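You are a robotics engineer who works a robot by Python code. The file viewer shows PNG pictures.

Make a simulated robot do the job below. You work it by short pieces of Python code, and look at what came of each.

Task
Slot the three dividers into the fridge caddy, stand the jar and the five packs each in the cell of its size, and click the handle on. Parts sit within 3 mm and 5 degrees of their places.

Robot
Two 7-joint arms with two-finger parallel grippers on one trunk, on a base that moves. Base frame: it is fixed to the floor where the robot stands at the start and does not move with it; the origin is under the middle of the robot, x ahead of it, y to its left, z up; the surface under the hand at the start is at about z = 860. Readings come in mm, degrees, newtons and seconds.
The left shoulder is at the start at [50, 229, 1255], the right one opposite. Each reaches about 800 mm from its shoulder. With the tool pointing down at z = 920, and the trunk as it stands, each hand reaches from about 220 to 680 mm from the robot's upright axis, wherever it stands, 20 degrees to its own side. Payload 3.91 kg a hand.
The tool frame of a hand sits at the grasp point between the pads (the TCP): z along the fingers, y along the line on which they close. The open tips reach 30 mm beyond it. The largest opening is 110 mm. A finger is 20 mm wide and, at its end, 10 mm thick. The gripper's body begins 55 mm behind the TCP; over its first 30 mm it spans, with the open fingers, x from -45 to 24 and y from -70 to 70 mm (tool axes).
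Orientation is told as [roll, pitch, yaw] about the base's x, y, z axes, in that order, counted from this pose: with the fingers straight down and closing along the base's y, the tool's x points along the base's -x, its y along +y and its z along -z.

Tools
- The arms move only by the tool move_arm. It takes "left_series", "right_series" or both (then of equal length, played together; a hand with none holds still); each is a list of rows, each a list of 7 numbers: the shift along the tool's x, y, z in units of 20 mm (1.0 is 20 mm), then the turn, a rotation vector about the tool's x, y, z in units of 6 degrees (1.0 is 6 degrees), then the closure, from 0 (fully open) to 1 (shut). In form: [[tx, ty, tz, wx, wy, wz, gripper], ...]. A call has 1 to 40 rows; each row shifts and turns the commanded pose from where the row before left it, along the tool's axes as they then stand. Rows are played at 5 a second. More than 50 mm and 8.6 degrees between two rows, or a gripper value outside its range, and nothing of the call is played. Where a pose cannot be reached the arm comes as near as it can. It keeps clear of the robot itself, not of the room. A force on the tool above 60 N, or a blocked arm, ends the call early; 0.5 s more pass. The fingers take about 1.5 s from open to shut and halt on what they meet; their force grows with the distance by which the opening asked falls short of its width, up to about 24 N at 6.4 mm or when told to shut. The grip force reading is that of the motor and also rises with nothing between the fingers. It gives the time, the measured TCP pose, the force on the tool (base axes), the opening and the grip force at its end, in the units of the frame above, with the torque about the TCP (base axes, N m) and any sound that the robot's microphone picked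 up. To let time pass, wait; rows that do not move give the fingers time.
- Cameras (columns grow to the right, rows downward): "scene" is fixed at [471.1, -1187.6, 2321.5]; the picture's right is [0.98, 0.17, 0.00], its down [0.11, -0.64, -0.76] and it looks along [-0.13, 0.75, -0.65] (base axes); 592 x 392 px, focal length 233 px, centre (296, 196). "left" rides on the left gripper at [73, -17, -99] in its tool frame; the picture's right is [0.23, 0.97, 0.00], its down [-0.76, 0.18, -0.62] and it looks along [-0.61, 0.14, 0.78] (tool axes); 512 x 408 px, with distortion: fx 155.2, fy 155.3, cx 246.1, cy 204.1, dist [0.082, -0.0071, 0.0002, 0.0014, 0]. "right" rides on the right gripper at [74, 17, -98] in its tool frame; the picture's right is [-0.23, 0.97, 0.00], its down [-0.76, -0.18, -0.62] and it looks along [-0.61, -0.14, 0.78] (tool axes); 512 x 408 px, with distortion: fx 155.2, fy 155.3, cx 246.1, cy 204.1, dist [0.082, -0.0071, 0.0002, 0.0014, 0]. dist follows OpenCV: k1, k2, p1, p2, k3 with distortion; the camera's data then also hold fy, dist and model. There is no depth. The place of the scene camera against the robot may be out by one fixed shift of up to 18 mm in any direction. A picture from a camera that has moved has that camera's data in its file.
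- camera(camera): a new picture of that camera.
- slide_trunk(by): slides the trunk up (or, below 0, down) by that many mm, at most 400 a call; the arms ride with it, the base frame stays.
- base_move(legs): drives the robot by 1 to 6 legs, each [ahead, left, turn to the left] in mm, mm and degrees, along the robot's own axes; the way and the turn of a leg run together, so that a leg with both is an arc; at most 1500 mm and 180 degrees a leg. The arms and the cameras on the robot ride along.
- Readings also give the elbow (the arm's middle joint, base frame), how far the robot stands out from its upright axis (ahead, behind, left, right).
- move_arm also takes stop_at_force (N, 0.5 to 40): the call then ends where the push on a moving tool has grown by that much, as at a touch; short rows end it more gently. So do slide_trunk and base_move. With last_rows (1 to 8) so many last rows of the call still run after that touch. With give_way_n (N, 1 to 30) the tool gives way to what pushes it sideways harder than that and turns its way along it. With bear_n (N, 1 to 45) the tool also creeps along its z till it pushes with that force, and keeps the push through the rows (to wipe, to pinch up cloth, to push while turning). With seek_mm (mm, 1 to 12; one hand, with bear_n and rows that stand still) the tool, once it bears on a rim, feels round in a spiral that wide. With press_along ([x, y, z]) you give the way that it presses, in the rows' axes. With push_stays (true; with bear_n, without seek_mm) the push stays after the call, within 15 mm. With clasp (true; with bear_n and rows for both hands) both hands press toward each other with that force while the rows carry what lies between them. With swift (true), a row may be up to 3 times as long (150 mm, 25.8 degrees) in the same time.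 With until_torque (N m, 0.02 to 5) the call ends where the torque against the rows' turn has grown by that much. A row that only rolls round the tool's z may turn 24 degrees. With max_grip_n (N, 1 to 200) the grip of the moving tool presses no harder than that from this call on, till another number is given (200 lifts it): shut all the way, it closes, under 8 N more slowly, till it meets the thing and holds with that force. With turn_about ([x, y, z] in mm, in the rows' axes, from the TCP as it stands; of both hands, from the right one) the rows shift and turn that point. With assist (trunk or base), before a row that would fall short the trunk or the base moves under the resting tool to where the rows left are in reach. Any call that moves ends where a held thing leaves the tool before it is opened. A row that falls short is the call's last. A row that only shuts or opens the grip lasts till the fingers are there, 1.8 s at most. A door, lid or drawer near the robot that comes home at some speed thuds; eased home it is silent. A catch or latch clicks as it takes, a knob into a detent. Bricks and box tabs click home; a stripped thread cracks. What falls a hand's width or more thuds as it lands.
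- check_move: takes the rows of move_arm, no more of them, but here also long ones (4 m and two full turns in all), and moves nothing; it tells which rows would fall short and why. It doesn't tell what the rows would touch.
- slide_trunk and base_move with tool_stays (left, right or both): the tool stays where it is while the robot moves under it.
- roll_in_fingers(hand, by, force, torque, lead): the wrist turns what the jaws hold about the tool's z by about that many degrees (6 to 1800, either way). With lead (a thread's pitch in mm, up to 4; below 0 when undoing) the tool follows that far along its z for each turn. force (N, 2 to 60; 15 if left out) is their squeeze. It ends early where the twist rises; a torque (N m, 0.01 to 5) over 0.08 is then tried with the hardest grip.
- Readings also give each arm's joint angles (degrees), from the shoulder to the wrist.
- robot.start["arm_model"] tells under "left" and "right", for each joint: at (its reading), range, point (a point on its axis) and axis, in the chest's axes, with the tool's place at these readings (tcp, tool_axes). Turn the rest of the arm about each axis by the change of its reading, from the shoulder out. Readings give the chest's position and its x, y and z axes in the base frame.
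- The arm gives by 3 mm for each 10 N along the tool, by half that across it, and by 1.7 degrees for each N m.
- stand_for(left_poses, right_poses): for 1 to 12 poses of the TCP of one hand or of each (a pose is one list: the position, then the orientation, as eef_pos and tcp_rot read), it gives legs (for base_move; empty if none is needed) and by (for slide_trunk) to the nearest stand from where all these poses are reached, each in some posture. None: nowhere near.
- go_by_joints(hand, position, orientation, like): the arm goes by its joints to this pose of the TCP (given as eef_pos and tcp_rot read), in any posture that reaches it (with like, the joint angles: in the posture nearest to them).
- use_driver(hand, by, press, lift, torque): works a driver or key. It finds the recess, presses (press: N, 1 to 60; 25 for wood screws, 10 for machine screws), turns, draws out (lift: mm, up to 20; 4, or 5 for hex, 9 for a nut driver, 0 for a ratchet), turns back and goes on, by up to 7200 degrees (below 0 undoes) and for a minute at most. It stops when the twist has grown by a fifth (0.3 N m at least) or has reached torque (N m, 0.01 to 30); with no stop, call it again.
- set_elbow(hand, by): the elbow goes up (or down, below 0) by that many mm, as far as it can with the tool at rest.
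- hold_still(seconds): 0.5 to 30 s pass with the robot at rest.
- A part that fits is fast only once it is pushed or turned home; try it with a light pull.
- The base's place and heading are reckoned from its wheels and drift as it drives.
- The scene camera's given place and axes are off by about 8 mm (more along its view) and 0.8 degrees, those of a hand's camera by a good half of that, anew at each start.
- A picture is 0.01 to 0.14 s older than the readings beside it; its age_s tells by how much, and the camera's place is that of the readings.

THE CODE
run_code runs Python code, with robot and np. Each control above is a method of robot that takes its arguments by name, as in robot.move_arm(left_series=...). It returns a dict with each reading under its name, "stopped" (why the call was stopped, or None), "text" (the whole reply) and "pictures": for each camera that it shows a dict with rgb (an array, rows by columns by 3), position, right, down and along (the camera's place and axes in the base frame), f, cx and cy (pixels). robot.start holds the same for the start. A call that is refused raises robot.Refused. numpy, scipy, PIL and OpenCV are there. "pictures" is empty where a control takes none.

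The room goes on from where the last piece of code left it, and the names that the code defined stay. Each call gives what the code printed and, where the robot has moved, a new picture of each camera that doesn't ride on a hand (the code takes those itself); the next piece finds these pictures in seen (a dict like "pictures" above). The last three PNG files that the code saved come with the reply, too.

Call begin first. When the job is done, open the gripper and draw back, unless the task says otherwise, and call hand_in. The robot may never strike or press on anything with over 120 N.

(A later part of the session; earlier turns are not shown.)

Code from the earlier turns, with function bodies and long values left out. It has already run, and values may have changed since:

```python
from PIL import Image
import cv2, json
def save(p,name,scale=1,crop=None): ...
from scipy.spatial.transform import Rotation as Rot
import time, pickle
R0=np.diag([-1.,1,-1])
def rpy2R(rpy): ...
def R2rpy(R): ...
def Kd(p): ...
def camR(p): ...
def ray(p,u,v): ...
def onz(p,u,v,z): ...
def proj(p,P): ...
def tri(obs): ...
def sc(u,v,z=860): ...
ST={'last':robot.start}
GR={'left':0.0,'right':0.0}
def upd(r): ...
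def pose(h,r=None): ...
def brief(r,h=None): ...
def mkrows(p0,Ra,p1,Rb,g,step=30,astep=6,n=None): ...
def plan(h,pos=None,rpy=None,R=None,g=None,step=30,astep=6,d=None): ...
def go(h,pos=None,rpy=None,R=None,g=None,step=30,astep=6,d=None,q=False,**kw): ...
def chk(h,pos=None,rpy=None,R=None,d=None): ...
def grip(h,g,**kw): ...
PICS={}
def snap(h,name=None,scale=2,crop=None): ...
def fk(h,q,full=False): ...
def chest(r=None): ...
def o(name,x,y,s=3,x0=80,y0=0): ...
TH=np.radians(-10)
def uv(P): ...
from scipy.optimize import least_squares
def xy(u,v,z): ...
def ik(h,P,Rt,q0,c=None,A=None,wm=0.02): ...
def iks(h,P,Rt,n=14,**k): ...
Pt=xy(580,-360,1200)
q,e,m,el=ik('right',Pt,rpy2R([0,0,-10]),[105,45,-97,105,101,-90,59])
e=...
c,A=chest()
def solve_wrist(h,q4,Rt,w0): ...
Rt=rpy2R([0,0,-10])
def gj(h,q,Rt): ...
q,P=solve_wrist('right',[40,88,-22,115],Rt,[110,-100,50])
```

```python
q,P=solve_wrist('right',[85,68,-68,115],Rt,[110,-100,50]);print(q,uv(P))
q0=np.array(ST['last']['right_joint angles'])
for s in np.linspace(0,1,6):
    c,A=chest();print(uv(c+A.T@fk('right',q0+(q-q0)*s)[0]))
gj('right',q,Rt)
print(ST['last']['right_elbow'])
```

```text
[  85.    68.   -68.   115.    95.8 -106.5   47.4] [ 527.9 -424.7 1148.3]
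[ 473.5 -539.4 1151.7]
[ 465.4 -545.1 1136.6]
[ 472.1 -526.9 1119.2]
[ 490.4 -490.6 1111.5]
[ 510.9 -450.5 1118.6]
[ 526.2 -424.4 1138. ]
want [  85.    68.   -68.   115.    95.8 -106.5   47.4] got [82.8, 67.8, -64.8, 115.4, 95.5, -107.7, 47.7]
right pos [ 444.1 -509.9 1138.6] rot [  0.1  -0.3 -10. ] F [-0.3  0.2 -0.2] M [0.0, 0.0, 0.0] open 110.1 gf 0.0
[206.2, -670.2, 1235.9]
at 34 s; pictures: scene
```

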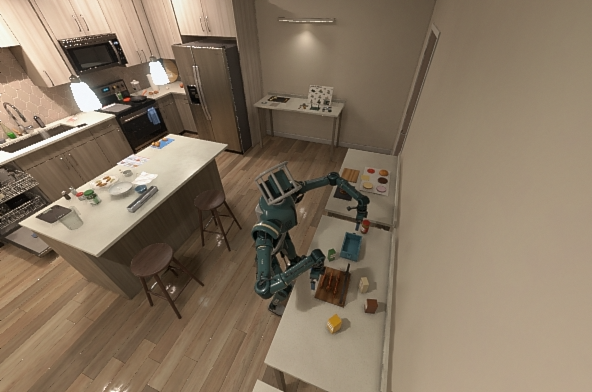

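```python
p=PICS['l1']
for a in [(975,105),(800,47),(670,5)]: print(uv(onz(p,a[0]/2,a[1]/2,860)))
p=PICS['r1']
for a in [(143,218),(400,152),(700,42)]: print(uv(onz(p,a[0]/2,a[1]/2,860)))
Rb=Rot.from_rotvec(np.radians(40)*xy(0,1,0)).as_matrix()@rpy2R([0,0,-10])
chk('right',xy(500,-425,1160),R=Rb)
go('right',xy(500,-425,1160),R=Rb)
snap('right','r4')
save(snap('scene'),'s.png',5,(230,140,410,350))
```

```text
[364.8 308.3 860. ]
[361.4 121.7 860. ]
[362.4  -4.1 860. ]
[ 366.1 -809.2  860. ]
[ 368.2 -534.9  860. ]
[ 367.5 -278.5  860. ]
every row is in reach
right pos [ 418.7 -504.7 1159.7] rot [ 0.1 40.6 -9.9] F [-0.7  0.7 -0.2] M [-0.02, -0.01, -0.04] open 110.1 gf 0.2
at 36 s; pictures: scene, r4.png, s.png
```

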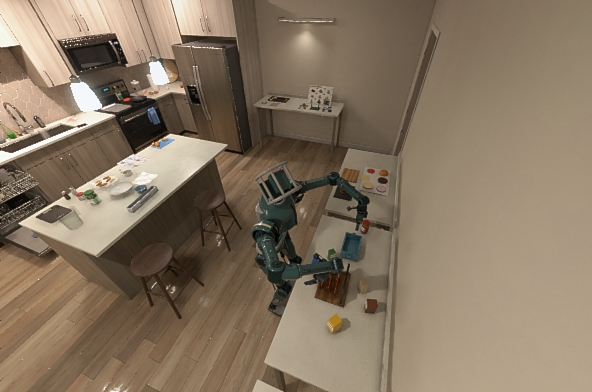

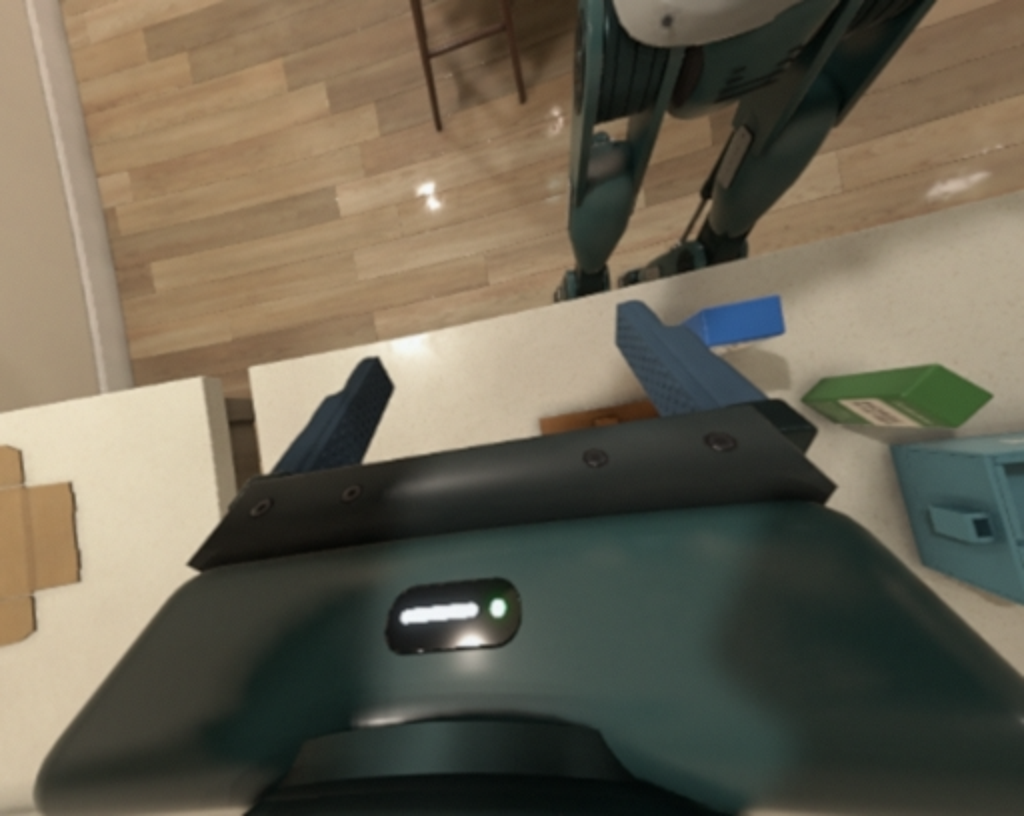

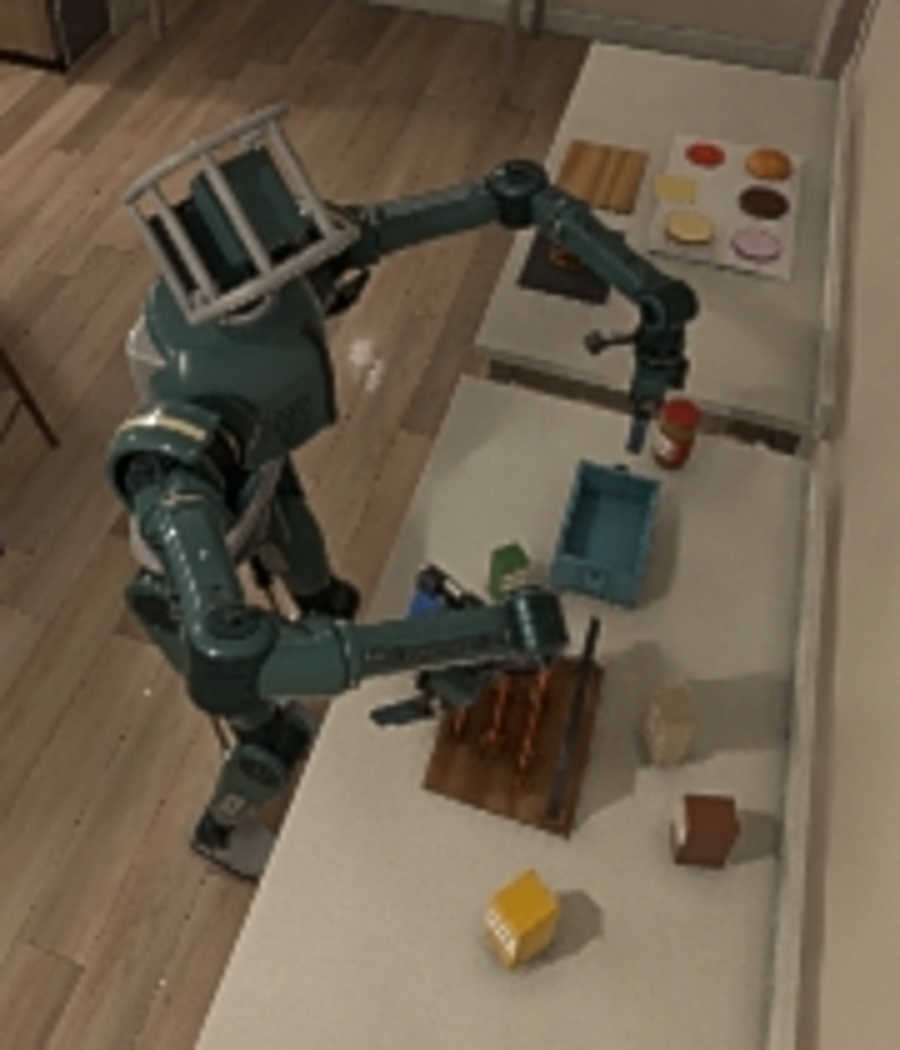

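```python
Rb=Rot.from_rotvec(np.radians(55)*xy(0,1,0)).as_matrix()@rpy2R([0,0,-10])
chk('right',xy(440,-420,1110),R=Rb)
go('right',xy(440,-420,1110),R=Rb)
snap('right','r5')
print(ST['last']['right_joint angles'])
```

```text
every row is in reach
right pos [ 362.  -491.5 1108.5] rot [ -0.4  54.6 -10.1] F [ 0.  -0.6  0. ] M [0.02, -0.04, 0.02] open 110.1 gf 0.1
[111.9, 55.4, -125.3, 100.9, 134.2, -114.0, 41.8]
at 37 s; pictures: scene, r5.png
```

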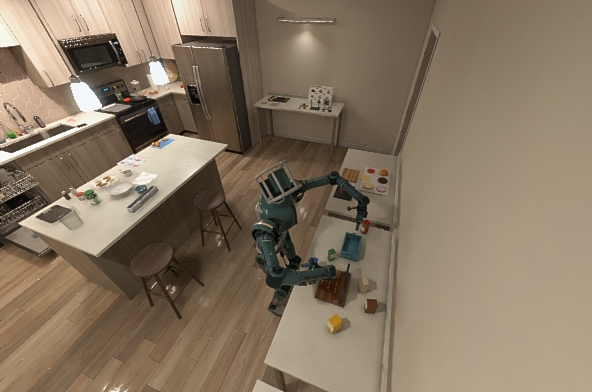

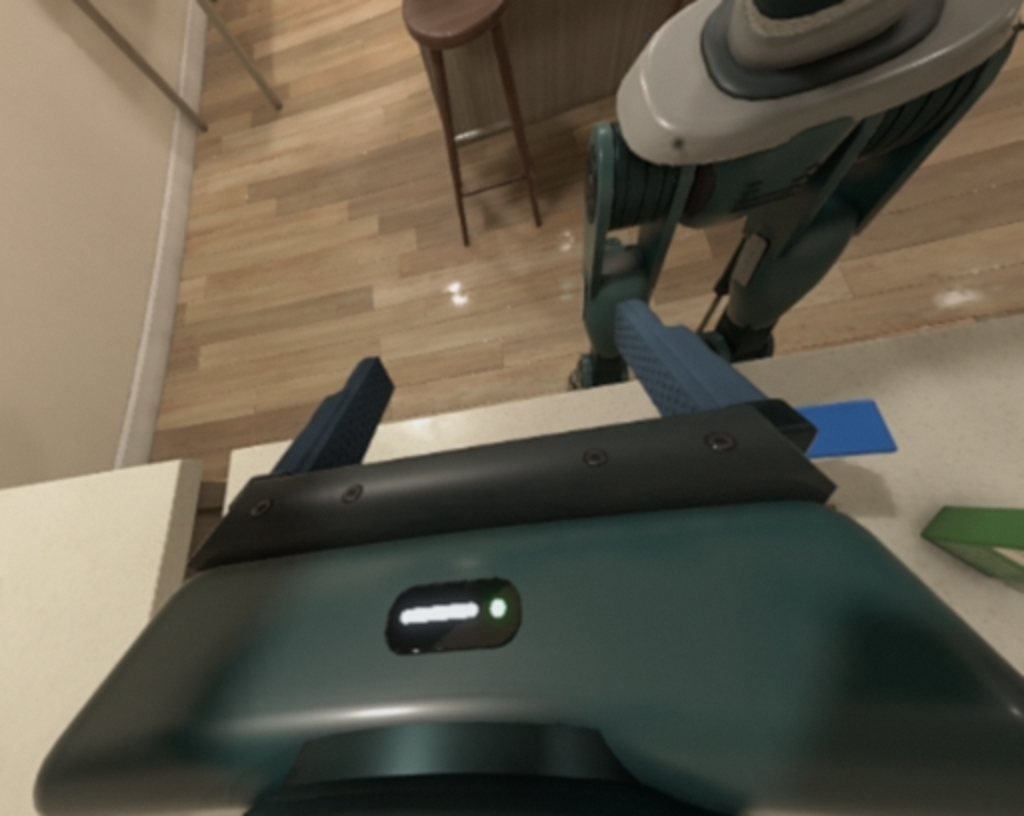

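```python
def o2(n,x,y): return o(n,x,y,2,0,0)
for a,b in [((668,20),(679,143)),((735,78),(755,187)),((581,50),(592,180)),((600,140),(611,244))]:
    X,e=tri([o2('r4',*a),o2('r5',*b)]);print(uv(X),e)
go('right',xy(520,-400,1140),[0,0,-10])
print(ST['last']['right_joint angles'])
```

```text
[ 193.9 -245.3  980.3] [array([-0.3, -0.2]), array([0.3, 0.1])]
[ 234.2 -183.5  950.6] [array([-0.1, -0.2]), array([0.1, 0.2])]
[  31.2 -268.9  826.5] [array([0.1, 0.1]), array([-0.1, -0. ])]
[ 153.1 -265.1  831.1] [array([-0.7, -0.2]), array([0.7, 0.2])]
right pos [ 442.8 -483.6 1141. ] rot [  0.1  -0.1 -10.2] F [ 0.4 -0.1  0.2] M [0.01, -0.05, 0.0] open 110.1 gf 0.1
[125.7, 64.9, -116.6, 118.2, 105.6, -88.8, 49.8]
at 39 s; pictures: scene
```

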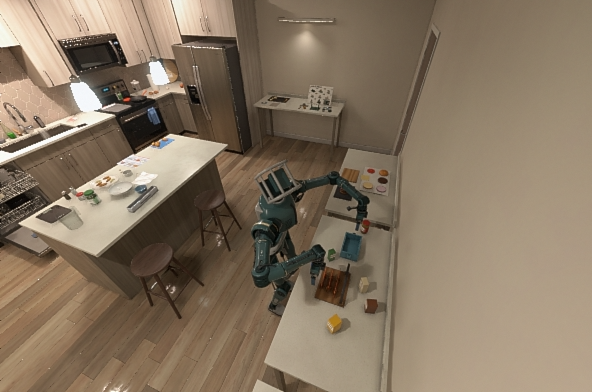

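```python
go('left',xy(600,70,1130),[0,0,-10],q=True)
r=upd(robot.base_move(legs=[[80,20,0]]));print(r['text'])
```

```text
t: 42.0
left_eef_pos: [680.6, -28.1, 1130.2]
left_tcp_rot: [0.0, 0.0, -9.6]
left_wrist_force: [0.3, -0.6, -0.5]
left_moment: [-0.03, 0.0, 0.0]
left_opening: 109.7
left_gripper_force: 0.0
left_joint angles: [103.5, 43.0, -95.6, 100.8, 100.2, -91.8, 57.9]
left_elbow: [546.9, 243.0, 1305.1]
right_eef_pos: [521.9, -477.1, 1139.8]
right_tcp_rot: [0.1, 0.1, -10.1]
right_wrist_force: [0.6, -0.1, 0.1]
right_moment: [-0.01, -0.01, 0.0]
right_opening: 110.1
right_gripper_force: 0.0
right_joint angles: [125.7, 64.9, -116.6, 118.2, 105.7, -88.8, 49.8]
right_elbow: [278.1, -657.7, 1330.7]
trunk travel left (down, up): [-473.0, 30.0]
robot x, y, heading: [196.5, -129.9, -10.0]
stands out: [510.0, 295.0, 490.0, 571.0]
chest position: [193.8, -129.8, 1253.4]
chest axes: [[0.9848, -0.1739, -0.0006], [0.1739, 0.9848, -0.0001], [0.0006, 0.0, 1.0]]
at 42 s; pictures: scene
```

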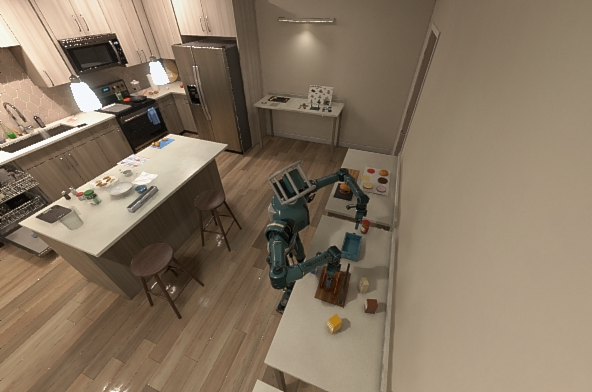

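```python
def Ry(yaw,tilt=0,roll=0):
    # yaw relative to table frame; tilt>0 turns fingers back toward the camera side
    return Rot.from_euler('z',yaw-10,degrees=True).as_matrix()@Rot.from_euler('y',tilt,degrees=True).as_matrix()@Rot.from_euler('x',roll,degrees=True).as_matrix()@R0
def still(h,n=2):
    return upd(robot.move_arm(**{h+'_series':[[0,0,0,0,0,0,GR[h]]]*n}))
def view(h,name,P,R,show=False):
    r=go(h,P,R=R,q=True,step=35,astep=7);still(h)
    p=snap(h);PICS[name]=p
    print(name,uv(pose(h)[0]),np.array(ST['last'][h+'_tcp_rot']),ST['last'][h+'_joint angles'])
    return p
def sheet(names,fn,cols=3,crop=(0,0,512,260),s=1):
    ims=[Image.fromarray(PICS[n]['rgb']).crop(crop) for n in names]
    w,h=ims[0].size;rows=-(-len(ims)//cols);im=Image.new('RGB',(w*cols,h*rows))
    for i,x in enumerate(ims): im.paste(x,(w*(i%cols),h*(i//cols)))
    im.resize((int(im.width*s),int(im.height*s)),Image.BICUBIC).save(fn)
VL=[((660,45,1070),Ry(0)),((640,50,1060),Ry(0,20)),((660,100,1070),Ry(-45,10)),((660,70,1080),Ry(-90,5)),((660,150,1090),Ry(-90,-10)),((600,70,1090),Ry(0,-10)),((650,20,1070),Ry(45,10)),((650,20,1090),Ry(85,5)),((660,60,1170),Ry(0,15))]
for i,(P,R) in enumerate(VL): view('left','cl%d'%i,xy(*P),R)
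sheet(['cl%d'%i for i in range(9)],'sheet.png')
```

```text
cl0 [ 661.2   45.  1067.8] [  0.   -0.1 -10. ] [97.0, 37.7, -97.8, 103.9, 94.5, -85.4, 65.7]
cl1 [ 637.9   50.1 1061.4] [-0.1 19.8 -9.9] [94.7, 34.4, -98.1, 93.2, 110.4, -94.8, 58.3]
cl2 [ 660.2  100.3 1068.4] [ -0.1  10.2 -55. ] [97.4, 40.4, -98.0, 99.3, 97.5, -95.8, 13.3]
cl3 [ 659.5   70.3 1082.7] [   0.1    5.  -100. ] [97.3, 39.2, -95.0, 104.4, 93.2, -92.7, -25.1]
cl4 [ 662.5  148.  1091.5] [  -0.2  -10.  -100. ] [93.5, 58.0, -89.2, 105.1, 99.6, -86.0, -42.8]
cl5 [ 600.9   71.2 1087.5] [  0.1 -10.2 -10. ] [99.2, 49.6, -94.5, 126.4, 86.3, -86.3, 77.1]
cl6 [ 647.9   20.2 1070.1] [ 0.2 10.1 35. ] [91.5, 36.8, -92.5, 101.1, 100.5, -84.9, 108.7]
cl7 [ 650.6   20.1 1089.3] [-0.2  5.3 74.8] [95.2, 37.6, -93.7, 105.8, 96.2, -83.6, 152.6]
cl8 [ 660.    59.1 1169.8] [  0.   15.1 -10. ] [101.9, 34.2, -89.4, 89.0, 112.7, -105.7, 58.1]
at 63 s; pictures: scene, sheet.png
```

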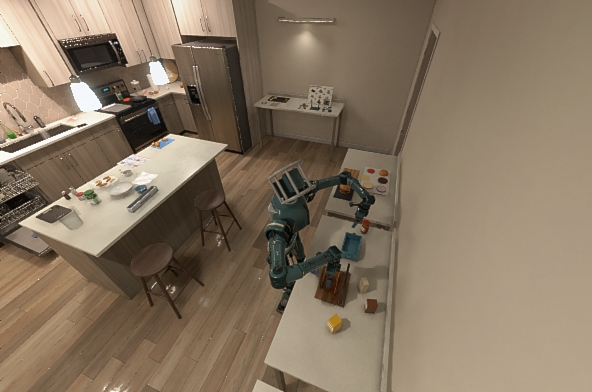

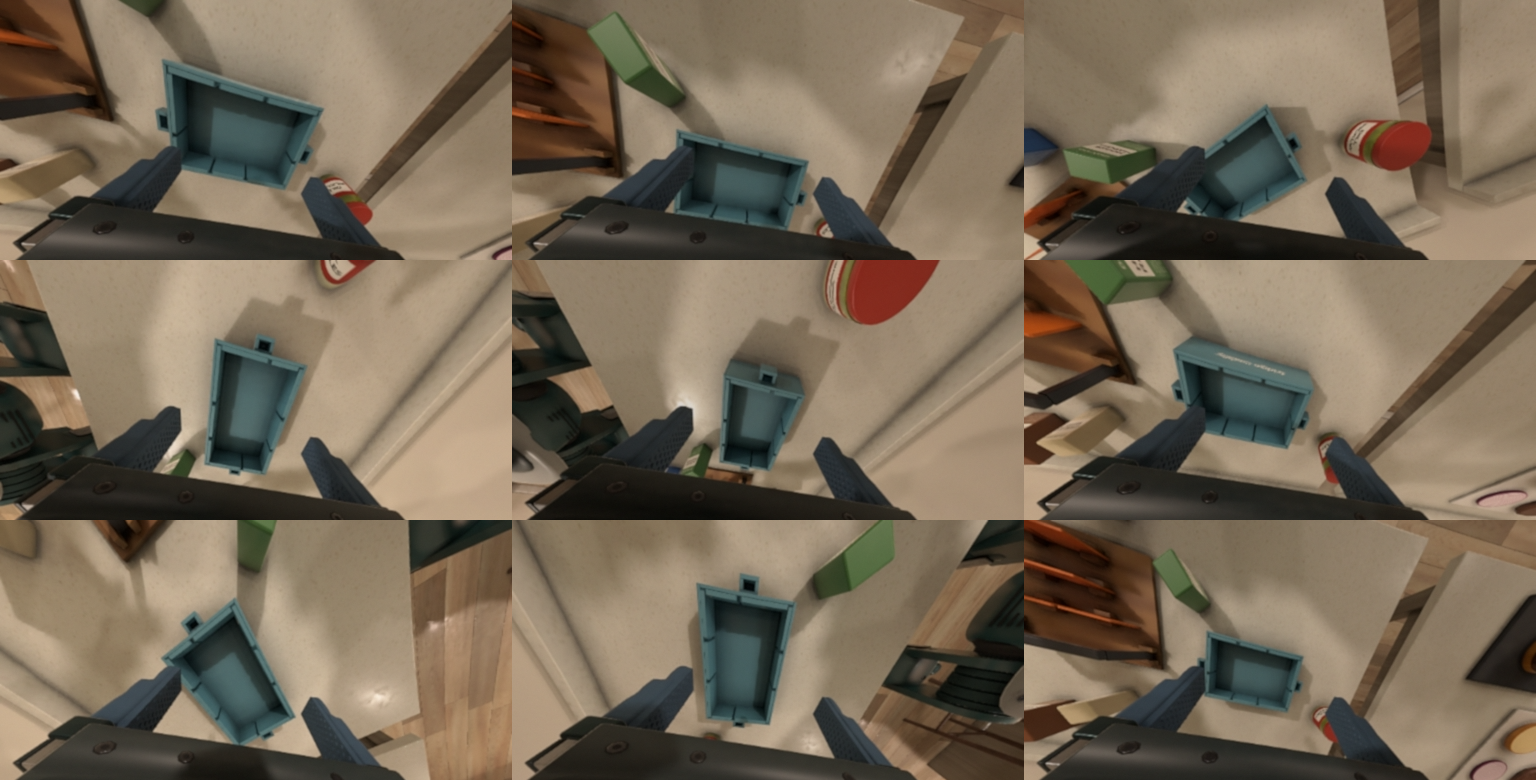

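```python
go('left',xy(560,300,1170),R=Ry(0),q=True)
go('right',xy(640,-100,1140),R=Ry(0),q=True)
VR=[((675,20,1060),Ry(0)),((660,20,1060),Ry(0,15)),((660,-10,1070),Ry(45,5)),((660,0,1080),Ry(90,0)),((660,-70,1090),Ry(90,-10)),((615,0,1090),Ry(0,-10)),((660,30,1070),Ry(-45,5)),((660,40,1090),Ry(-85,0)),((670,10,1160),Ry(0,10))]
for i,(P,R) in enumerate(VR): view('right','cr%d'%i,xy(*P),R)
sheet(['cr%d'%i for i in range(9)],'sheet.png')
```

```text
cr0 [ 676.3   19.5 1060.4] [ 0.  -0.2 -9.7] [102.6, -10.0, -109.6, 65.2, 110.7, -76.0, 70.2]
cr1 [ 658.2   20.8 1060.2] [ -0.2  15.3 -10.2] [98.2, -12.7, -107.1, 53.8, 121.4, -86.9, 62.1]
cr2 [ 661.7  -12.2 1070.8] [-0.2  4.6 34.9] [102.1, -5.2, -106.1, 70.8, 109.3, -82.3, 27.1]
cr3 [ 659.7    1.5 1079.3] [ 0.4 -0.1 80.2] [100.2, -3.8, -101.2, 73.7, 103.6, -81.7, -14.8]
cr4 [ 658.7  -68.6 1090.1] [ -0.1 -10.   80.1] [100.2, 15.2, -98.9, 91.7, 102.3, -74.0, -15.4]
cr5 [ 616.3   -2.7 1088.3] [ -0.2  -9.8 -10.2] [110.8, -2.7, -107.0, 91.6, 101.0, -72.8, 91.2]
cr6 [ 659.6   29.8 1071.5] [  0.1   5.  -55.1] [102.4, -9.1, -106.6, 66.3, 113.6, -76.3, 115.7]
cr7 [ 660.8   43.  1090. ] [  0.1   0.1 -94.8] [107.4, -13.7, -109.9, 63.7, 116.3, -77.0, 156.3]
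cr8 [ 669.1    8.7 1161. ] [ -0.2   9.9 -10.2] [105.2, -9.5, -95.9, 55.6, 116.0, -96.0, 65.3]
at 89 s; pictures: scene, sheet.png
```

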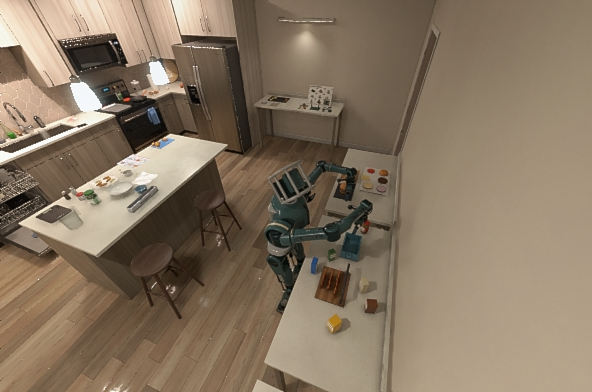

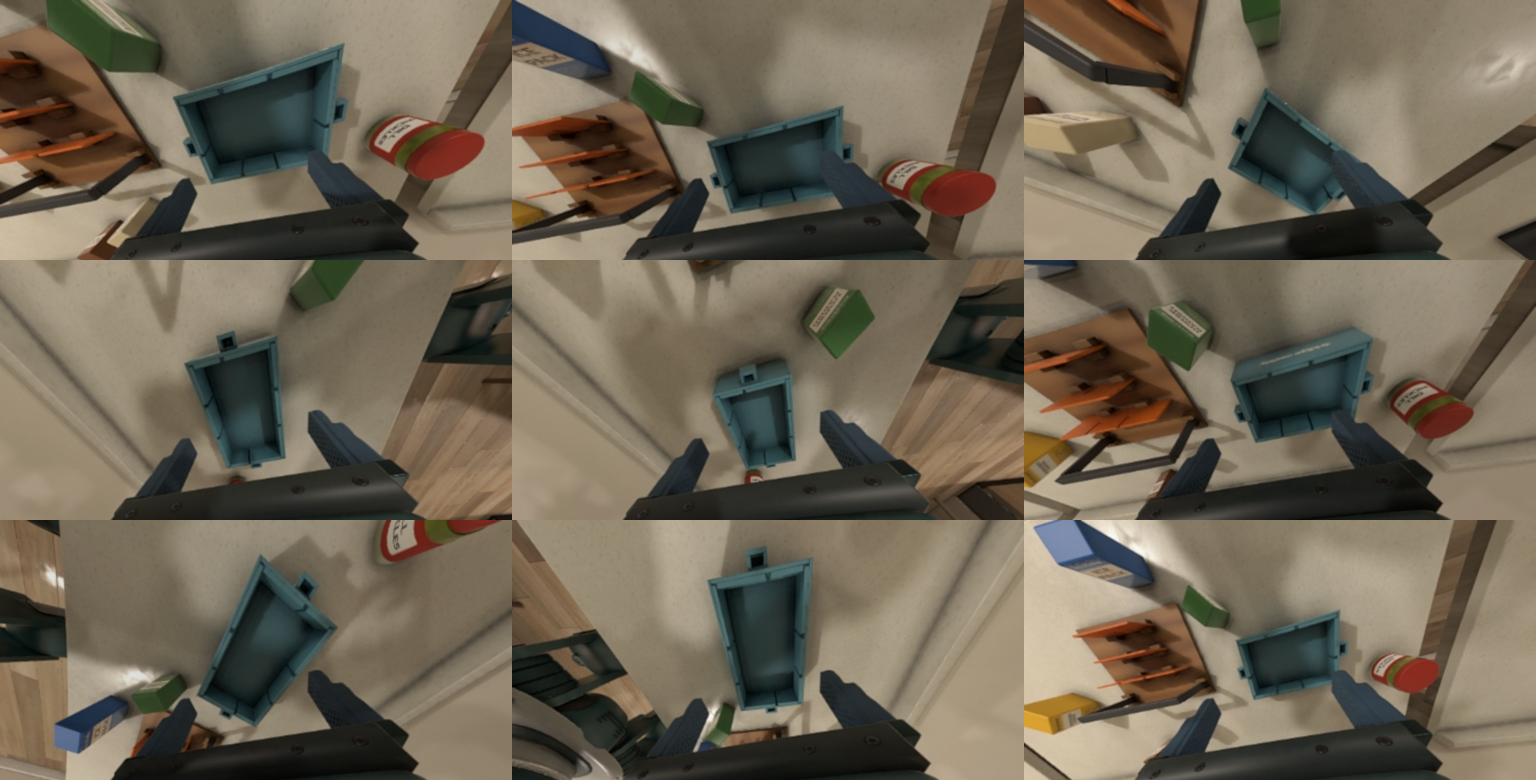

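```python
from scipy.ndimage import map_coordinates, gaussian_filter
CAL={'left':np.zeros(6),'right':np.zeros(6)}   # camera-frame rotvec (deg) and shift (mm)
def cal(p,C=None):
    if 'hand' not in p: return p
    c=(C or CAL)[p['hand']];R=camR(p);R2=R@Rot.from_rotvec(np.radians(c[:3])).as_matrix()
    q=dict(p);q['position']=p['position']+R@c[3:];q['right'],q['down'],q['along']=R2.T;return q
RT=Rot.from_euler('z',TH).as_matrix()
def pj(p,U):
    # U in table frame; p calibrated
    c=(np.atleast_2d(U)@RT.T-p['position'])@camR(p)
    x=c[:,0]/c[:,2];y=c[:,1]/c[:,2];r2=x*x+y*y;d=p.get('dist',np.zeros(5))
    k=1+d[0]*r2+d[1]*r2*r2
    xd=x*k+2*d[2]*x*y+d[3]*(r2+2*x*x);yd=y*k+d[2]*(r2+2*y*y)+2*d[3]*x*y
    out=np.stack([p['f']*xd+p['cx'],p.get('fy',p['f'])*yd+p['cy']],1)
    out[(c[:,2]<=1)|(r2>7)]=-1e4
    return out
def ortho(p,u0,u1,v0,v1,z,res=4):
    # picture: up = +u, right = -v
    p=cal(p);us=np.arange(u1,u0,-1/res);vs=np.arange(v1,v0,-1/res)
    V,U=np.meshgrid(vs,us);m=pj(p,np.stack([U.ravel(),V.ravel(),np.full(U.size,z)],1)).astype(np.float32)
    return cv2.remap(p['rgb'],m[:,0].reshape(U.shape),m[:,1].reshape(U.shape),cv2.INTER_CUBIC)
def boxc(b):
    u,v,yaw,du,dv,z0,z1=b;R=Rot.from_euler('z',yaw,degrees=True).as_matrix()
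    return np.array([R@np.array([sx*du/2,sy*dv/2,0])+[u,v,z] for z in (z0,z1) for sx,sy in ((-1,-1),(1,-1),(1,1),(-1,1))])
FACES=[(0,3,2,1),(4,5,6,7),(0,1,5,4),(1,2,6,5),(2,3,7,6),(3,0,4,7)]
def sil_edges(C,cam):
    cnt={}
    for f in FACES:
        n=np.cross(C[f[1]]-C[f[0]],C[f[2]]-C[f[1]])
        if n@(cam-C[f[0]])>0:
            for i in range(4):
                e=tuple(sorted((f[i],f[(i+1)%4])));cnt[e]=cnt.get(e,0)+1
    return [e for e,k in cnt.items() if k==1]
GM={}
def mkmask(h,polys):
    m=np.zeros((408,512),np.uint8)
    for pl_ in polys: cv2.fillPoly(m,[np.round(np.array(pl_)/2).astype(np.int32)],1)
    GM[h]=cv2.dilate(m,np.ones((9,9),np.uint8))>0
mkmask('left',[[(0,816),(25,485),(100,420),(150,392),(185,390),(280,320),(310,312),(335,292),(362,297),(362,345),(305,420),(645,475),(603,388),(622,353),(645,360),(690,398),(760,490),(800,503),(900,612),(1024,760),(1024,816)]])
mkmask('right',[[(0,816),(186,565),(250,478),(272,472),(325,398),(360,357),(380,357),(395,388),(362,465),(660,415),(616,345),(616,303),(640,300),(690,326),(770,398),(818,430),(838,487),(1024,690),(1024,816)]])
def edge_meas(p,b,score,rad=4,sp=5,thr=0.0,usemask=True,trim=3,skip=None):
    pc=cal(p);C=boxc(b);cam=RT.T@pc['position'];S=score(p['rgb'].astype(float));out=[]
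    cen=pj(pc,C.mean(0))[0]
    for e in sil_edges(C,cam):
        L=np.linalg.norm(C[e[1]]-C[e[0]])
        if L<2*trim+1: continue
        ts=np.linspace(trim/L,1-trim/L,max(2,int(L/sp)))
        for t in ts:
            X=C[e[0]]*(1-t)+C[e[1]]*t
            if skip and skip(X,e): continue
            a,a2=pj(pc,np.array([X,X+(C[e[1]]-C[e[0]])/L]))
            if not(6<a[0]<506 and 6<a[1]<402): continue
            if usemask and GM[p['hand']][int(a[1]),int(a[0])]: continue
            d=a2-a;n=np.array([d[1],-d[0]])/np.linalg.norm(d)
            if n@(a-cen)<0: n=-n
            s=np.arange(-rad-2,rad+2.01,.25)
            pr_=map_coordinates(S,[a[1]+s*n[1],a[0]+s*n[0]],order=1,mode='nearest')
            g=-np.gradient(gaussian_filter(pr_,2),s);k=8+np.argmax(g[8:-8])
            if g[k]<thr or k in (8,len(s)-9): continue
            w=np.maximum(g[k-5:k+6]-g[k]*.5,0);sk=(w*s[k-5:k+6]).sum()/w.sum()
            out.append((e[0],e[1],t,*(a+sk*n),*n))
    return np.array(out).reshape(-1,7)
def edge_res(p,b,M,C_=None):
    if len(M)==0: return np.zeros(0)
    C=boxc(b);X=C[M[:,0].astype(int)]*(1-M[:,2:3])+C[M[:,1].astype(int)]*M[:,2:3]
    return ((pj(cal(p,C_),X)-M[:,3:5])*M[:,5:7]).sum(1)
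teal=lambda im:(im[...,2]+im[...,1])/2-im[...,0]
def draw(p,boxes,pts=None,s=4,crop=None,pad=25):
    pc=cal(p)
    if crop is None:
        a=np.vstack([pj(pc,boxc(b)) for b in boxes]);a=a[a[:,0]>-9000]
        crop=(int(max(0,a[:,0].min()-pad)),int(max(0,a[:,1].min()-pad)),int(min(512,a[:,0].max()+pad)),int(min(408,a[:,1].max()+pad)))
    im=cv2.resize(p['rgb'][crop[1]:crop[3],crop[0]:crop[2]],None,fx=s,fy=s,interpolation=cv2.INTER_CUBIC)
    tf=lambda a:np.round(((a-crop[:2]+.5)*s-.5)*16).astype(np.int32)
    for b in boxes:
        C=boxc(b)
        for i,j in [(0,1),(1,2),(2,3),(3,0),(4,5),(5,6),(6,7),(7,4),(0,4),(1,5),(2,6),(3,7)]:
            a=pj(pc,np.linspace(C[i],C[j],12));a=a[a[:,0]>-9000]
            if len(a)>1: cv2.polylines(im,[tf(a)],False,(255,255,0),1,cv2.LINE_AA,4)
    if pts is not None:
        for a in pts: cv2.circle(im,tuple(map(int,tf(a))),24,(255,0,0),-1,cv2.LINE_AA,4)
    return im
def tile(ims,fn,cols=3):
    w=max(i.shape[1] for i in ims);h=max(i.shape[0] for i in ims);rows=-(-len(ims)//cols)
    out=np.zeros((h*rows,w*cols,3),np.uint8)
    for k,i in enumerate(ims): out[h*(k//cols):h*(k//cols)+i.shape[0],w*(k%cols):w*(k%cols)+i.shape[1]]=i
    Image.fromarray(out).save(fn)
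CN=['cl%d'%i for i in range(9)]+['cr%d'%i for i in range(9)]
cad=np.array([660,32,0,122,190,860,934.])
def sk(X,e): return abs(X[0]-cad[0])<22 and abs(X[1]-cad[1])>80
for rad in (6,4,3,2):
    Ms=[edge_meas(PICS[n],cad,teal,rad,thr=4,skip=sk) for n in CN]
    def f(x):
        C_={'left':x[7:13],'right':x[13:19]}
        return np.concatenate([edge_res(PICS[n],x[:7],M,C_) for n,M in zip(CN,Ms)]+[x[7:]*np.tile([1,1,1,.1,.1,.1],2)*.5])
    s=least_squares(f,np.r_[cad,CAL['left'],CAL['right']],loss='soft_l1',f_scale=.4)
    cad=s.x[:7];CAL={'left':s.x[7:13],'right':s.x[13:19]}
    print(np.round(s.x,2).tolist(),np.median(np.abs(s.fun)),len(s.fun))
for n,M in zip(CN,Ms): e=edge_res(PICS[n],cad,M);print(n,len(e),round(e.mean(),2),round(e.std(),2),end=' | ')
tile([draw(PICS[CN[i]],[cad],Ms[i][:,3:5],3) for i in (0,3,5,9,12,14)],'fit.png')
```

```text
[670.27, 37.54, -0.67, 124.79, 191.67, 861.74, 933.52, -0.38, 0.11, 0.75, -0.31, 7.32, 4.62, -0.54, -1.15, -0.08, 4.16, 8.55, -5.21] 0.2721267470395958 1467
[670.05, 37.48, -0.2, 124.88, 191.8, 861.16, 933.23, -0.36, 0.33, 0.34, -1.21, 6.97, 4.02, -0.6, -0.81, -0.49, 3.07, 8.03, -5.68] 0.29060525658959796 1919
[670.05, 37.49, -0.2, 124.89, 191.81, 861.12, 933.23, -0.35, 0.31, 0.34, -1.11, 7.02, 4.0, -0.59, -0.82, -0.48, 3.08, 8.08, -5.68] 0.27641516797668253 1922
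[670.01, 37.49, -0.16, 124.86, 191.67, 861.45, 933.07, -0.47, 0.35, 0.3, -1.29, 6.24, 4.15, -0.67, -0.77, -0.51, 2.92, 7.55, -5.5] 0.2745175394599728 1860
cl0 95 0.37 0.76 | cl1 55 -0.24 0.38 | cl2 61 -0.08 0.49 | cl3 108 -0.06 0.61 | cl4 136 -0.06 0.2 | cl5 119 0.0 0.63 | cl6 88 -0.29 0.71 | cl7 93 0.21 0.49 | cl8 97 -0.14 0.25 | cr0 126 0.22 0.42 | cr1 96 -0.1 0.26 | cr2 98 0.27 0.41 | cr3 117 0.01 0.47 | cr4 126 -0.07 0.27 | cr5 119 0.17 0.5 | cr6 108 -0.12 0.18 | cr7 108 -0.05 0.23 | cr8 98 -0.13 0.3 |
at 89 s; pictures: fit.png
```

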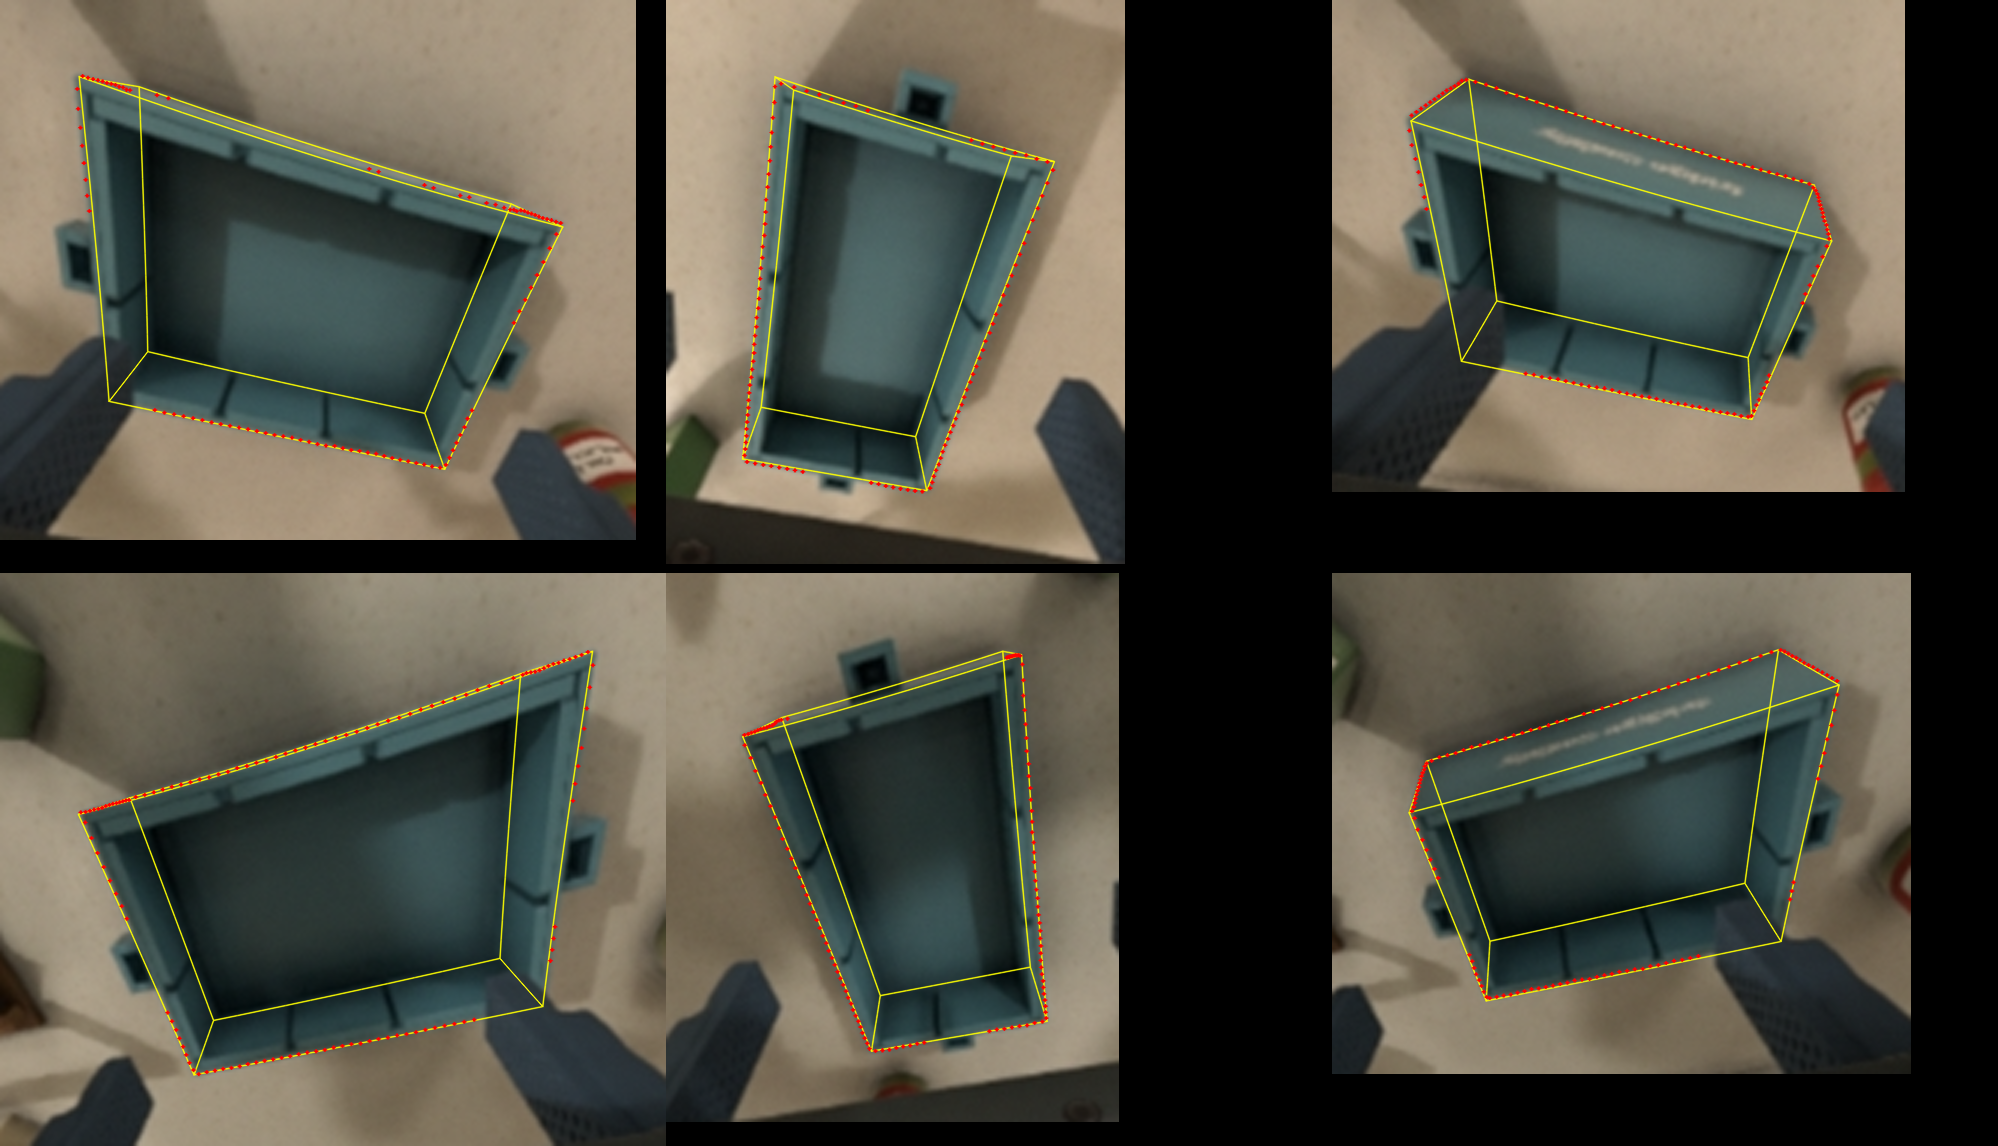

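```python
def pert(p,d):
    R=camR(p);R2=R@Rot.from_rotvec(np.radians(d[:3])).as_matrix()
    q=dict(p);q['position']=p['position']+R@d[3:6];q['right'],q['down'],q['along']=R2.T;return q
def run(intr,perview,armoff):
    def f(x,ret=False):
        C_={'left':x[7:13],'right':x[13:19]};out=[]
        for i,(n,M) in enumerate(zip(CN,Ms)):
            p=dict(PICS[n]);k=0 if p['hand']=='left' else 1
            if intr:
                p['f']*=1+x[20+3*k]/100;p['fy']*=1+x[20+3*k]/100;p['cx']+=x[21+3*k];p['cy']+=x[22+3*k]
            if armoff and k: p['position']=p['position']+x[26:29]
            if perview: p=pert(p,x[29+6*i:35+6*i])
            out.append((edge_res(p,x[:7],M,C_)+x[19])/.25/3)
        pri=np.r_[x[7:19]/np.tile([.5,.5,.5,5,5,5],2),x[19]/.5,x[20:26]/1.,x[26:29]/3,x[29:]/np.tile([.15,.15,.15,.4,.4,.4],18)]
        return out if ret else np.concatenate(out+[pri])
    x0=np.r_[cad,CAL['left'],CAL['right'],np.zeros(10+108)]
    s=least_squares(f,x0,loss='soft_l1',f_scale=1,max_nfev=15)
    e=np.concatenate(f(s.x,True))*.75
    print(intr,perview,armoff,'cad',np.round(s.x[:7],2).tolist(),'L',np.round(s.x[7:13],2).tolist(),'R',np.round(s.x[13:19],2).tolist(),'rest',np.round(s.x[19:29],2).tolist(),'med',np.median(np.abs(e)).round(3),'cost',round(s.cost,1))
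    return s
t0=time.time()
for a in [(0,0,0),(0,0,1),(1,0,1),(0,1,0),(0,1,1)]: s=run(*a)
print(time.time()-t0)
print(np.round(s.x[29:].reshape(-1,6),2).tolist())
```

```text
0 0 0 cad [670.01, 37.4, -0.2, 125.7, 192.51, 860.95, 933.67] L [-0.43, 0.29, 0.33, -1.04, 6.45, 4.08] R [-0.61, -0.75, -0.44, 2.66, 7.94, -5.73] rest [-0.32, 0.0, 0.0, 0.0, 0.0, 0.0, 0.0, 0.0, 0.0, 0.0] med 0.291 cost 295.0
0 0 1 cad [670.29, 36.13, 0.03, 126.63, 194.4, 860.06, 931.32] L [-0.42, 0.3, 0.13, -1.05, 6.48, 2.68] R [-0.81, -0.53, -0.61, 2.05, 7.24, -8.48] rest [-0.04, 0.0, 0.0, -0.0, 0.0, 0.0, -0.0, 0.11, -2.25, -0.76] med 0.252 cost 193.8
1 0 1 cad [670.28, 36.19, 0.01, 126.81, 194.41, 859.26, 931.25] L [0.09, 0.42, 0.16, -0.98, 5.95, 4.55] R [-0.35, -0.65, -0.58, 1.78, 7.22, -7.48] rest [-0.17, -0.01, 0.45, -1.58, 0.39, -0.53, -1.19, 0.07, -2.19, -0.78] med 0.228 cost 177.7
0 1 0 cad [670.02, 37.21, -0.27, 125.07, 192.08, 863.7, 933.31] L [-0.1, 0.09, 0.39, -0.11, 8.33, 4.87] R [-0.43, -0.5, -0.25, 0.79, 8.93, -5.28] rest [-0.07, -0.0, 0.0, -0.0, 0.0, -0.0, -0.0, -0.0, 0.0, -0.0] med 0.114 cost 86.9
0 1 1 cad [670.26, 36.31, -0.17, 126.09, 193.54, 861.78, 932.13] L [-0.04, 0.09, 0.3, -0.43, 8.45, 4.22] R [-0.41, -0.43, -0.33, 0.92, 8.81, -6.36] rest [-0.12, -0.0, -0.0, -0.0, -0.0, -0.0, -0.0, 0.19, -1.77, -0.26] med 0.118 cost 82.8
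10.615215063095093
[[0.1, 0.04, 0.02, -0.01, 0.29, -0.31], [-0.01, 0.01, 0.01, 0.01, -0.02, 0.12], [0.1, -0.07, -0.02, -0.1, -0.13, 0.02], [0.08, -0.03, -0.01, -0.01, -0.19, 0.04], [-0.14, 0.11, -0.02, 0.1, 0.05, 0.13], [-0.12, 0.03, 0.1, 0.14, 0.09, -0.13], [0.08, 0.1, 0.05, 0.11, -0.16, 0.16], [-0.09, -0.04, -0.06, -0.1, 0.09, -0.17], [-0.03, -0.15, -0.04, -0.15, 0.02, 0.1], [0.03, -0.08, -0.04, -0.06, 0.19, -0.11], [-0.01, 0.08, -0.04, 0.13, -0.01, 0.14], [0.11, -0.05, 0.09, 0.02, -0.1, -0.1], [0.05, 0.12, 0.05, 0.1, -0.06, -0.01], [-0.07, 0.01, 0.03, -0.05, 0.0, 0.11], [-0.16, -0.05, -0.08, -0.21, 0.32, -0.89], [0.08, 0.04, -0.03, 0.13, -0.23, 0.22], [0.01, -0.01, 0.01, -0.01, -0.09, -0.07], [-0.12, -0.08, -0.01, -0.05, 0.06, 0.21]]
at 89 s; pictures: none, as the robot has not moved
```

```python
sA=run(0,1,0);CAL={'left':sA.x[7:13],'right':sA.x[13:19]};cad=sA.x[:7]
def tool2u(p,T):
    P,R=p['tcp'];return (np.atleast_2d(T)@R.T+P)@RT
def fingdraw(p,op,crop,s=8,use=True):
    pc=cal(p) if use else p
    im=cv2.resize(p['rgb'][crop[1]:crop[3],crop[0]:crop[2]],None,fx=s,fy=s,interpolation=cv2.INTER_CUBIC)
    im=np.clip(255*(im/255.)**.6,0,255).astype(np.uint8)
    for pc,col in ((cal(p),(255,255,0)),(p,(255,0,0))):
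      for sg in (-1,1):
        T=np.array([[10,sg*op/2,0],[10,sg*op/2,30],[-10,sg*op/2,30],[-10,sg*op/2,0]])
        a=pj(pc,tool2u(p,T));a=np.round(((a-crop[:2]+.5)*s-.5)*16).astype(np.int32)
        cv2.polylines(im,[a],False,col,1,cv2.LINE_AA,4)
    return im
tile([fingdraw(PICS['cl3'],109.7,(130,135,210,215)),fingdraw(PICS['cl3'],109.7,(285,160,365,240)),fingdraw(PICS['cr3'],110,(135,160,215,240)),fingdraw(PICS['cr3'],110,(290,135,370,215))],'fing.png',2)
```

```text
0 1 0 cad [670.02, 37.21, -0.27, 125.07, 192.08, 863.7, 933.31] L [-0.1, 0.09, 0.39, -0.11, 8.33, 4.87] R [-0.43, -0.5, -0.25, 0.79, 8.93, -5.28] rest [-0.07, -0.0, 0.0, -0.0, 0.0, -0.0, -0.0, -0.0, 0.0, -0.0] med 0.114 cost 86.9
at 89 s; pictures: fing.png
```

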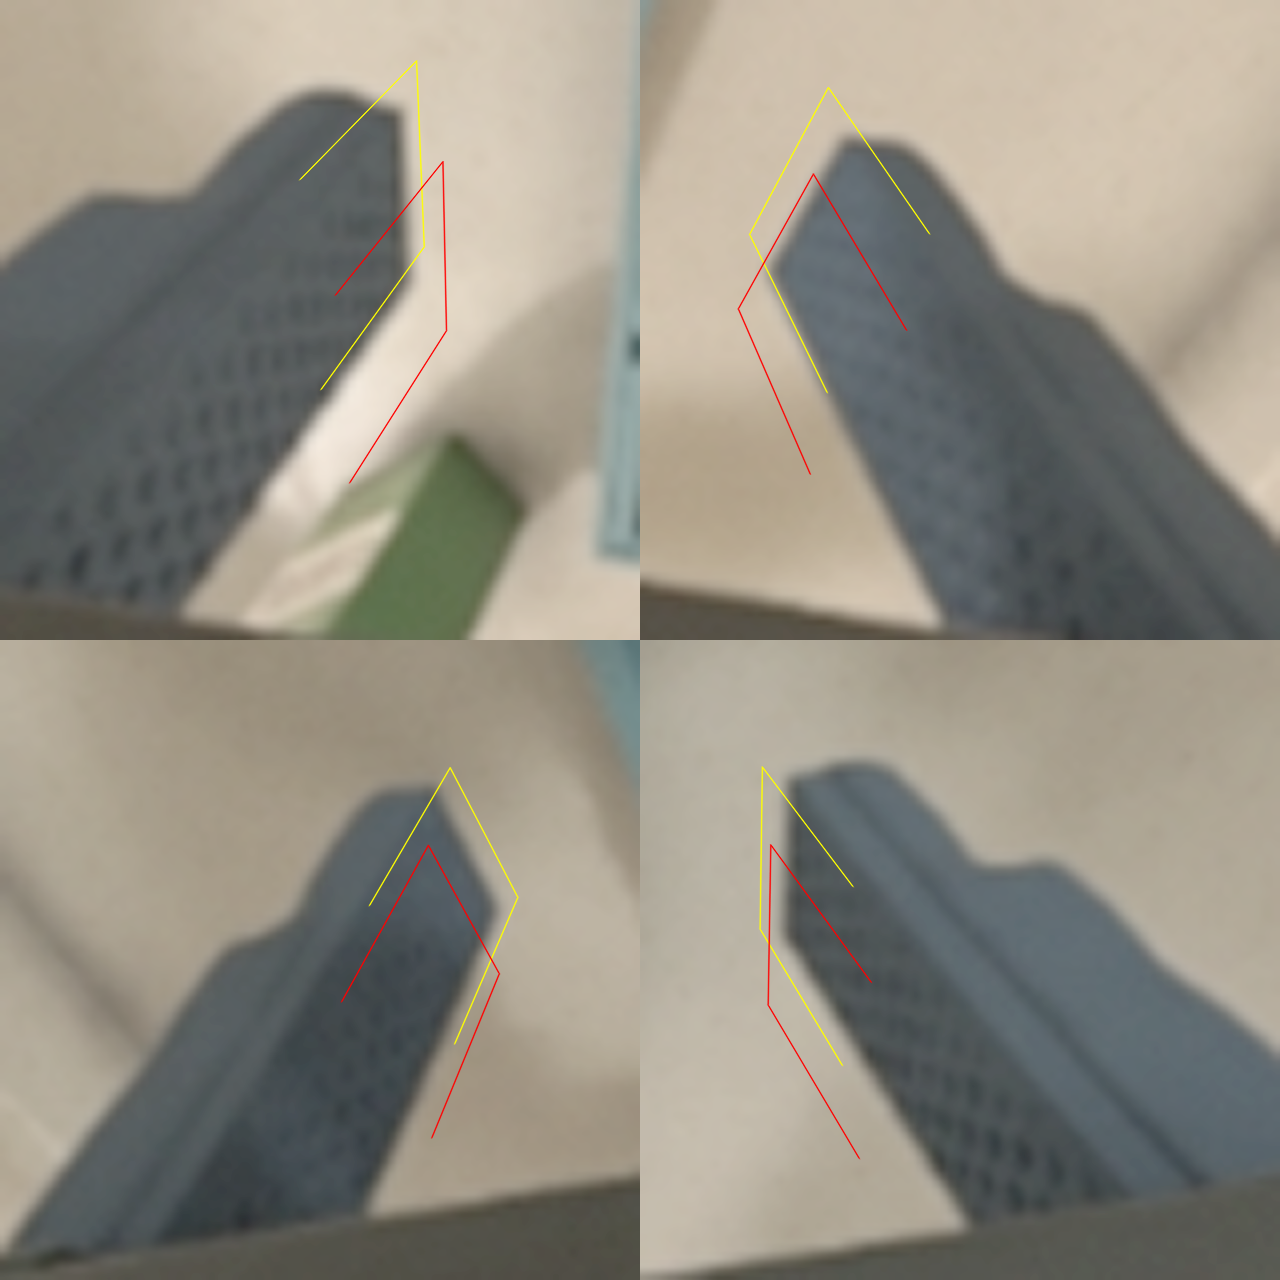

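```python
go('right',xy(560,30,1100),R=Ry(0),q=True,g=1.0)
go('right',xy(520,50,1000),R=Ry(0),q=True)
still('right');PICS['closedR']=snap('right')
go('right',xy(520,50,905),R=Ry(0),q=True)
r=go('right',xy(520,50,875),R=Ry(0),step=1.5,stop_at_force=3)
print(r['text'])
r=upd(robot.hold_still(seconds=1));brief(r,'right');PICS['touchR']=snap('right')
go('right',xy(520,50,1090),R=Ry(0),q=True)
tile([fingdraw(PICS['closedR'],0,(200,130,300,230),6),fingdraw(PICS['touchR'],0,(200,130,300,230),6)],'fing.png',2)
```

```text
right pos [519.9 -40.2 889.3] rot [ -0.2   0.3 -10.1] F [-1.  -0.2  0.7] M [0.01, -0.06, -0.01] open 0.1 gf 17.3
STOPPED: stopped in row 14 (right hand): the force on the tool changed by as much as was asked; the commanded pose now lies on the row's line, as far along as the tool got
t: 96.7
left_eef_pos: [604.2, 198.4, 1172.1]
left_tcp_rot: [0.0, 0.0, -10.0]
left_wrist_force: [0.3, 0.1, 1.2]
left_moment: [-0.01, 0.01, -0.03]
left_opening: 109.7
left_gripper_force: 0.1
left_joint angles: [105.3, 84.3, -85.1, 116.1, 100.5, -107.4, 33.5]
left_elbow: [383.3, 378.7, 1271.7]
right_eef_pos: [519.9, -40.2, 889.3]
right_tcp_rot: [-0.2, 0.3, -10.1]
right_wrist_force: [-1.0, -0.2, 0.7]
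right_moment: [0.01, -0.06, -0.01]
right_opening: 0.1
right_gripper_force: 17.3
right_joint angles: [79.9, -15.1, -113.9, 82.1, 82.9, -68.0, 100.7]
right_elbow: [503.6, -318.2, 1192.6]
right joints allow a turn about the tool's z of: [70.0, -270.0]
trunk travel left (down, up): [-475.0, 28.0]
robot x, y, heading: [196.9, -129.9, -10.0]
stands out: [395.0, 295.0, 597.0, 295.0]
chest position: [193.9, -130.0, 1254.6]
chest axes: [[0.9848, -0.1739, 0.0001], [0.1739, 0.9848, 0.0001], [-0.0001, 0.0, 1.0]]
stopped in row 14 (right hand): the force on the tool changed by as much as was asked; the commanded pose now lies on the row's line, as far along as the tool got
right pos [520.1 -40.2 889.3] rot [ -0.2   0.3 -10.1] F [0.5 0.3 0.1] M [-0.01, 0.05, 0.02] open 0.1 gf 17.1
at 100 s; pictures: scene, fing.png
```

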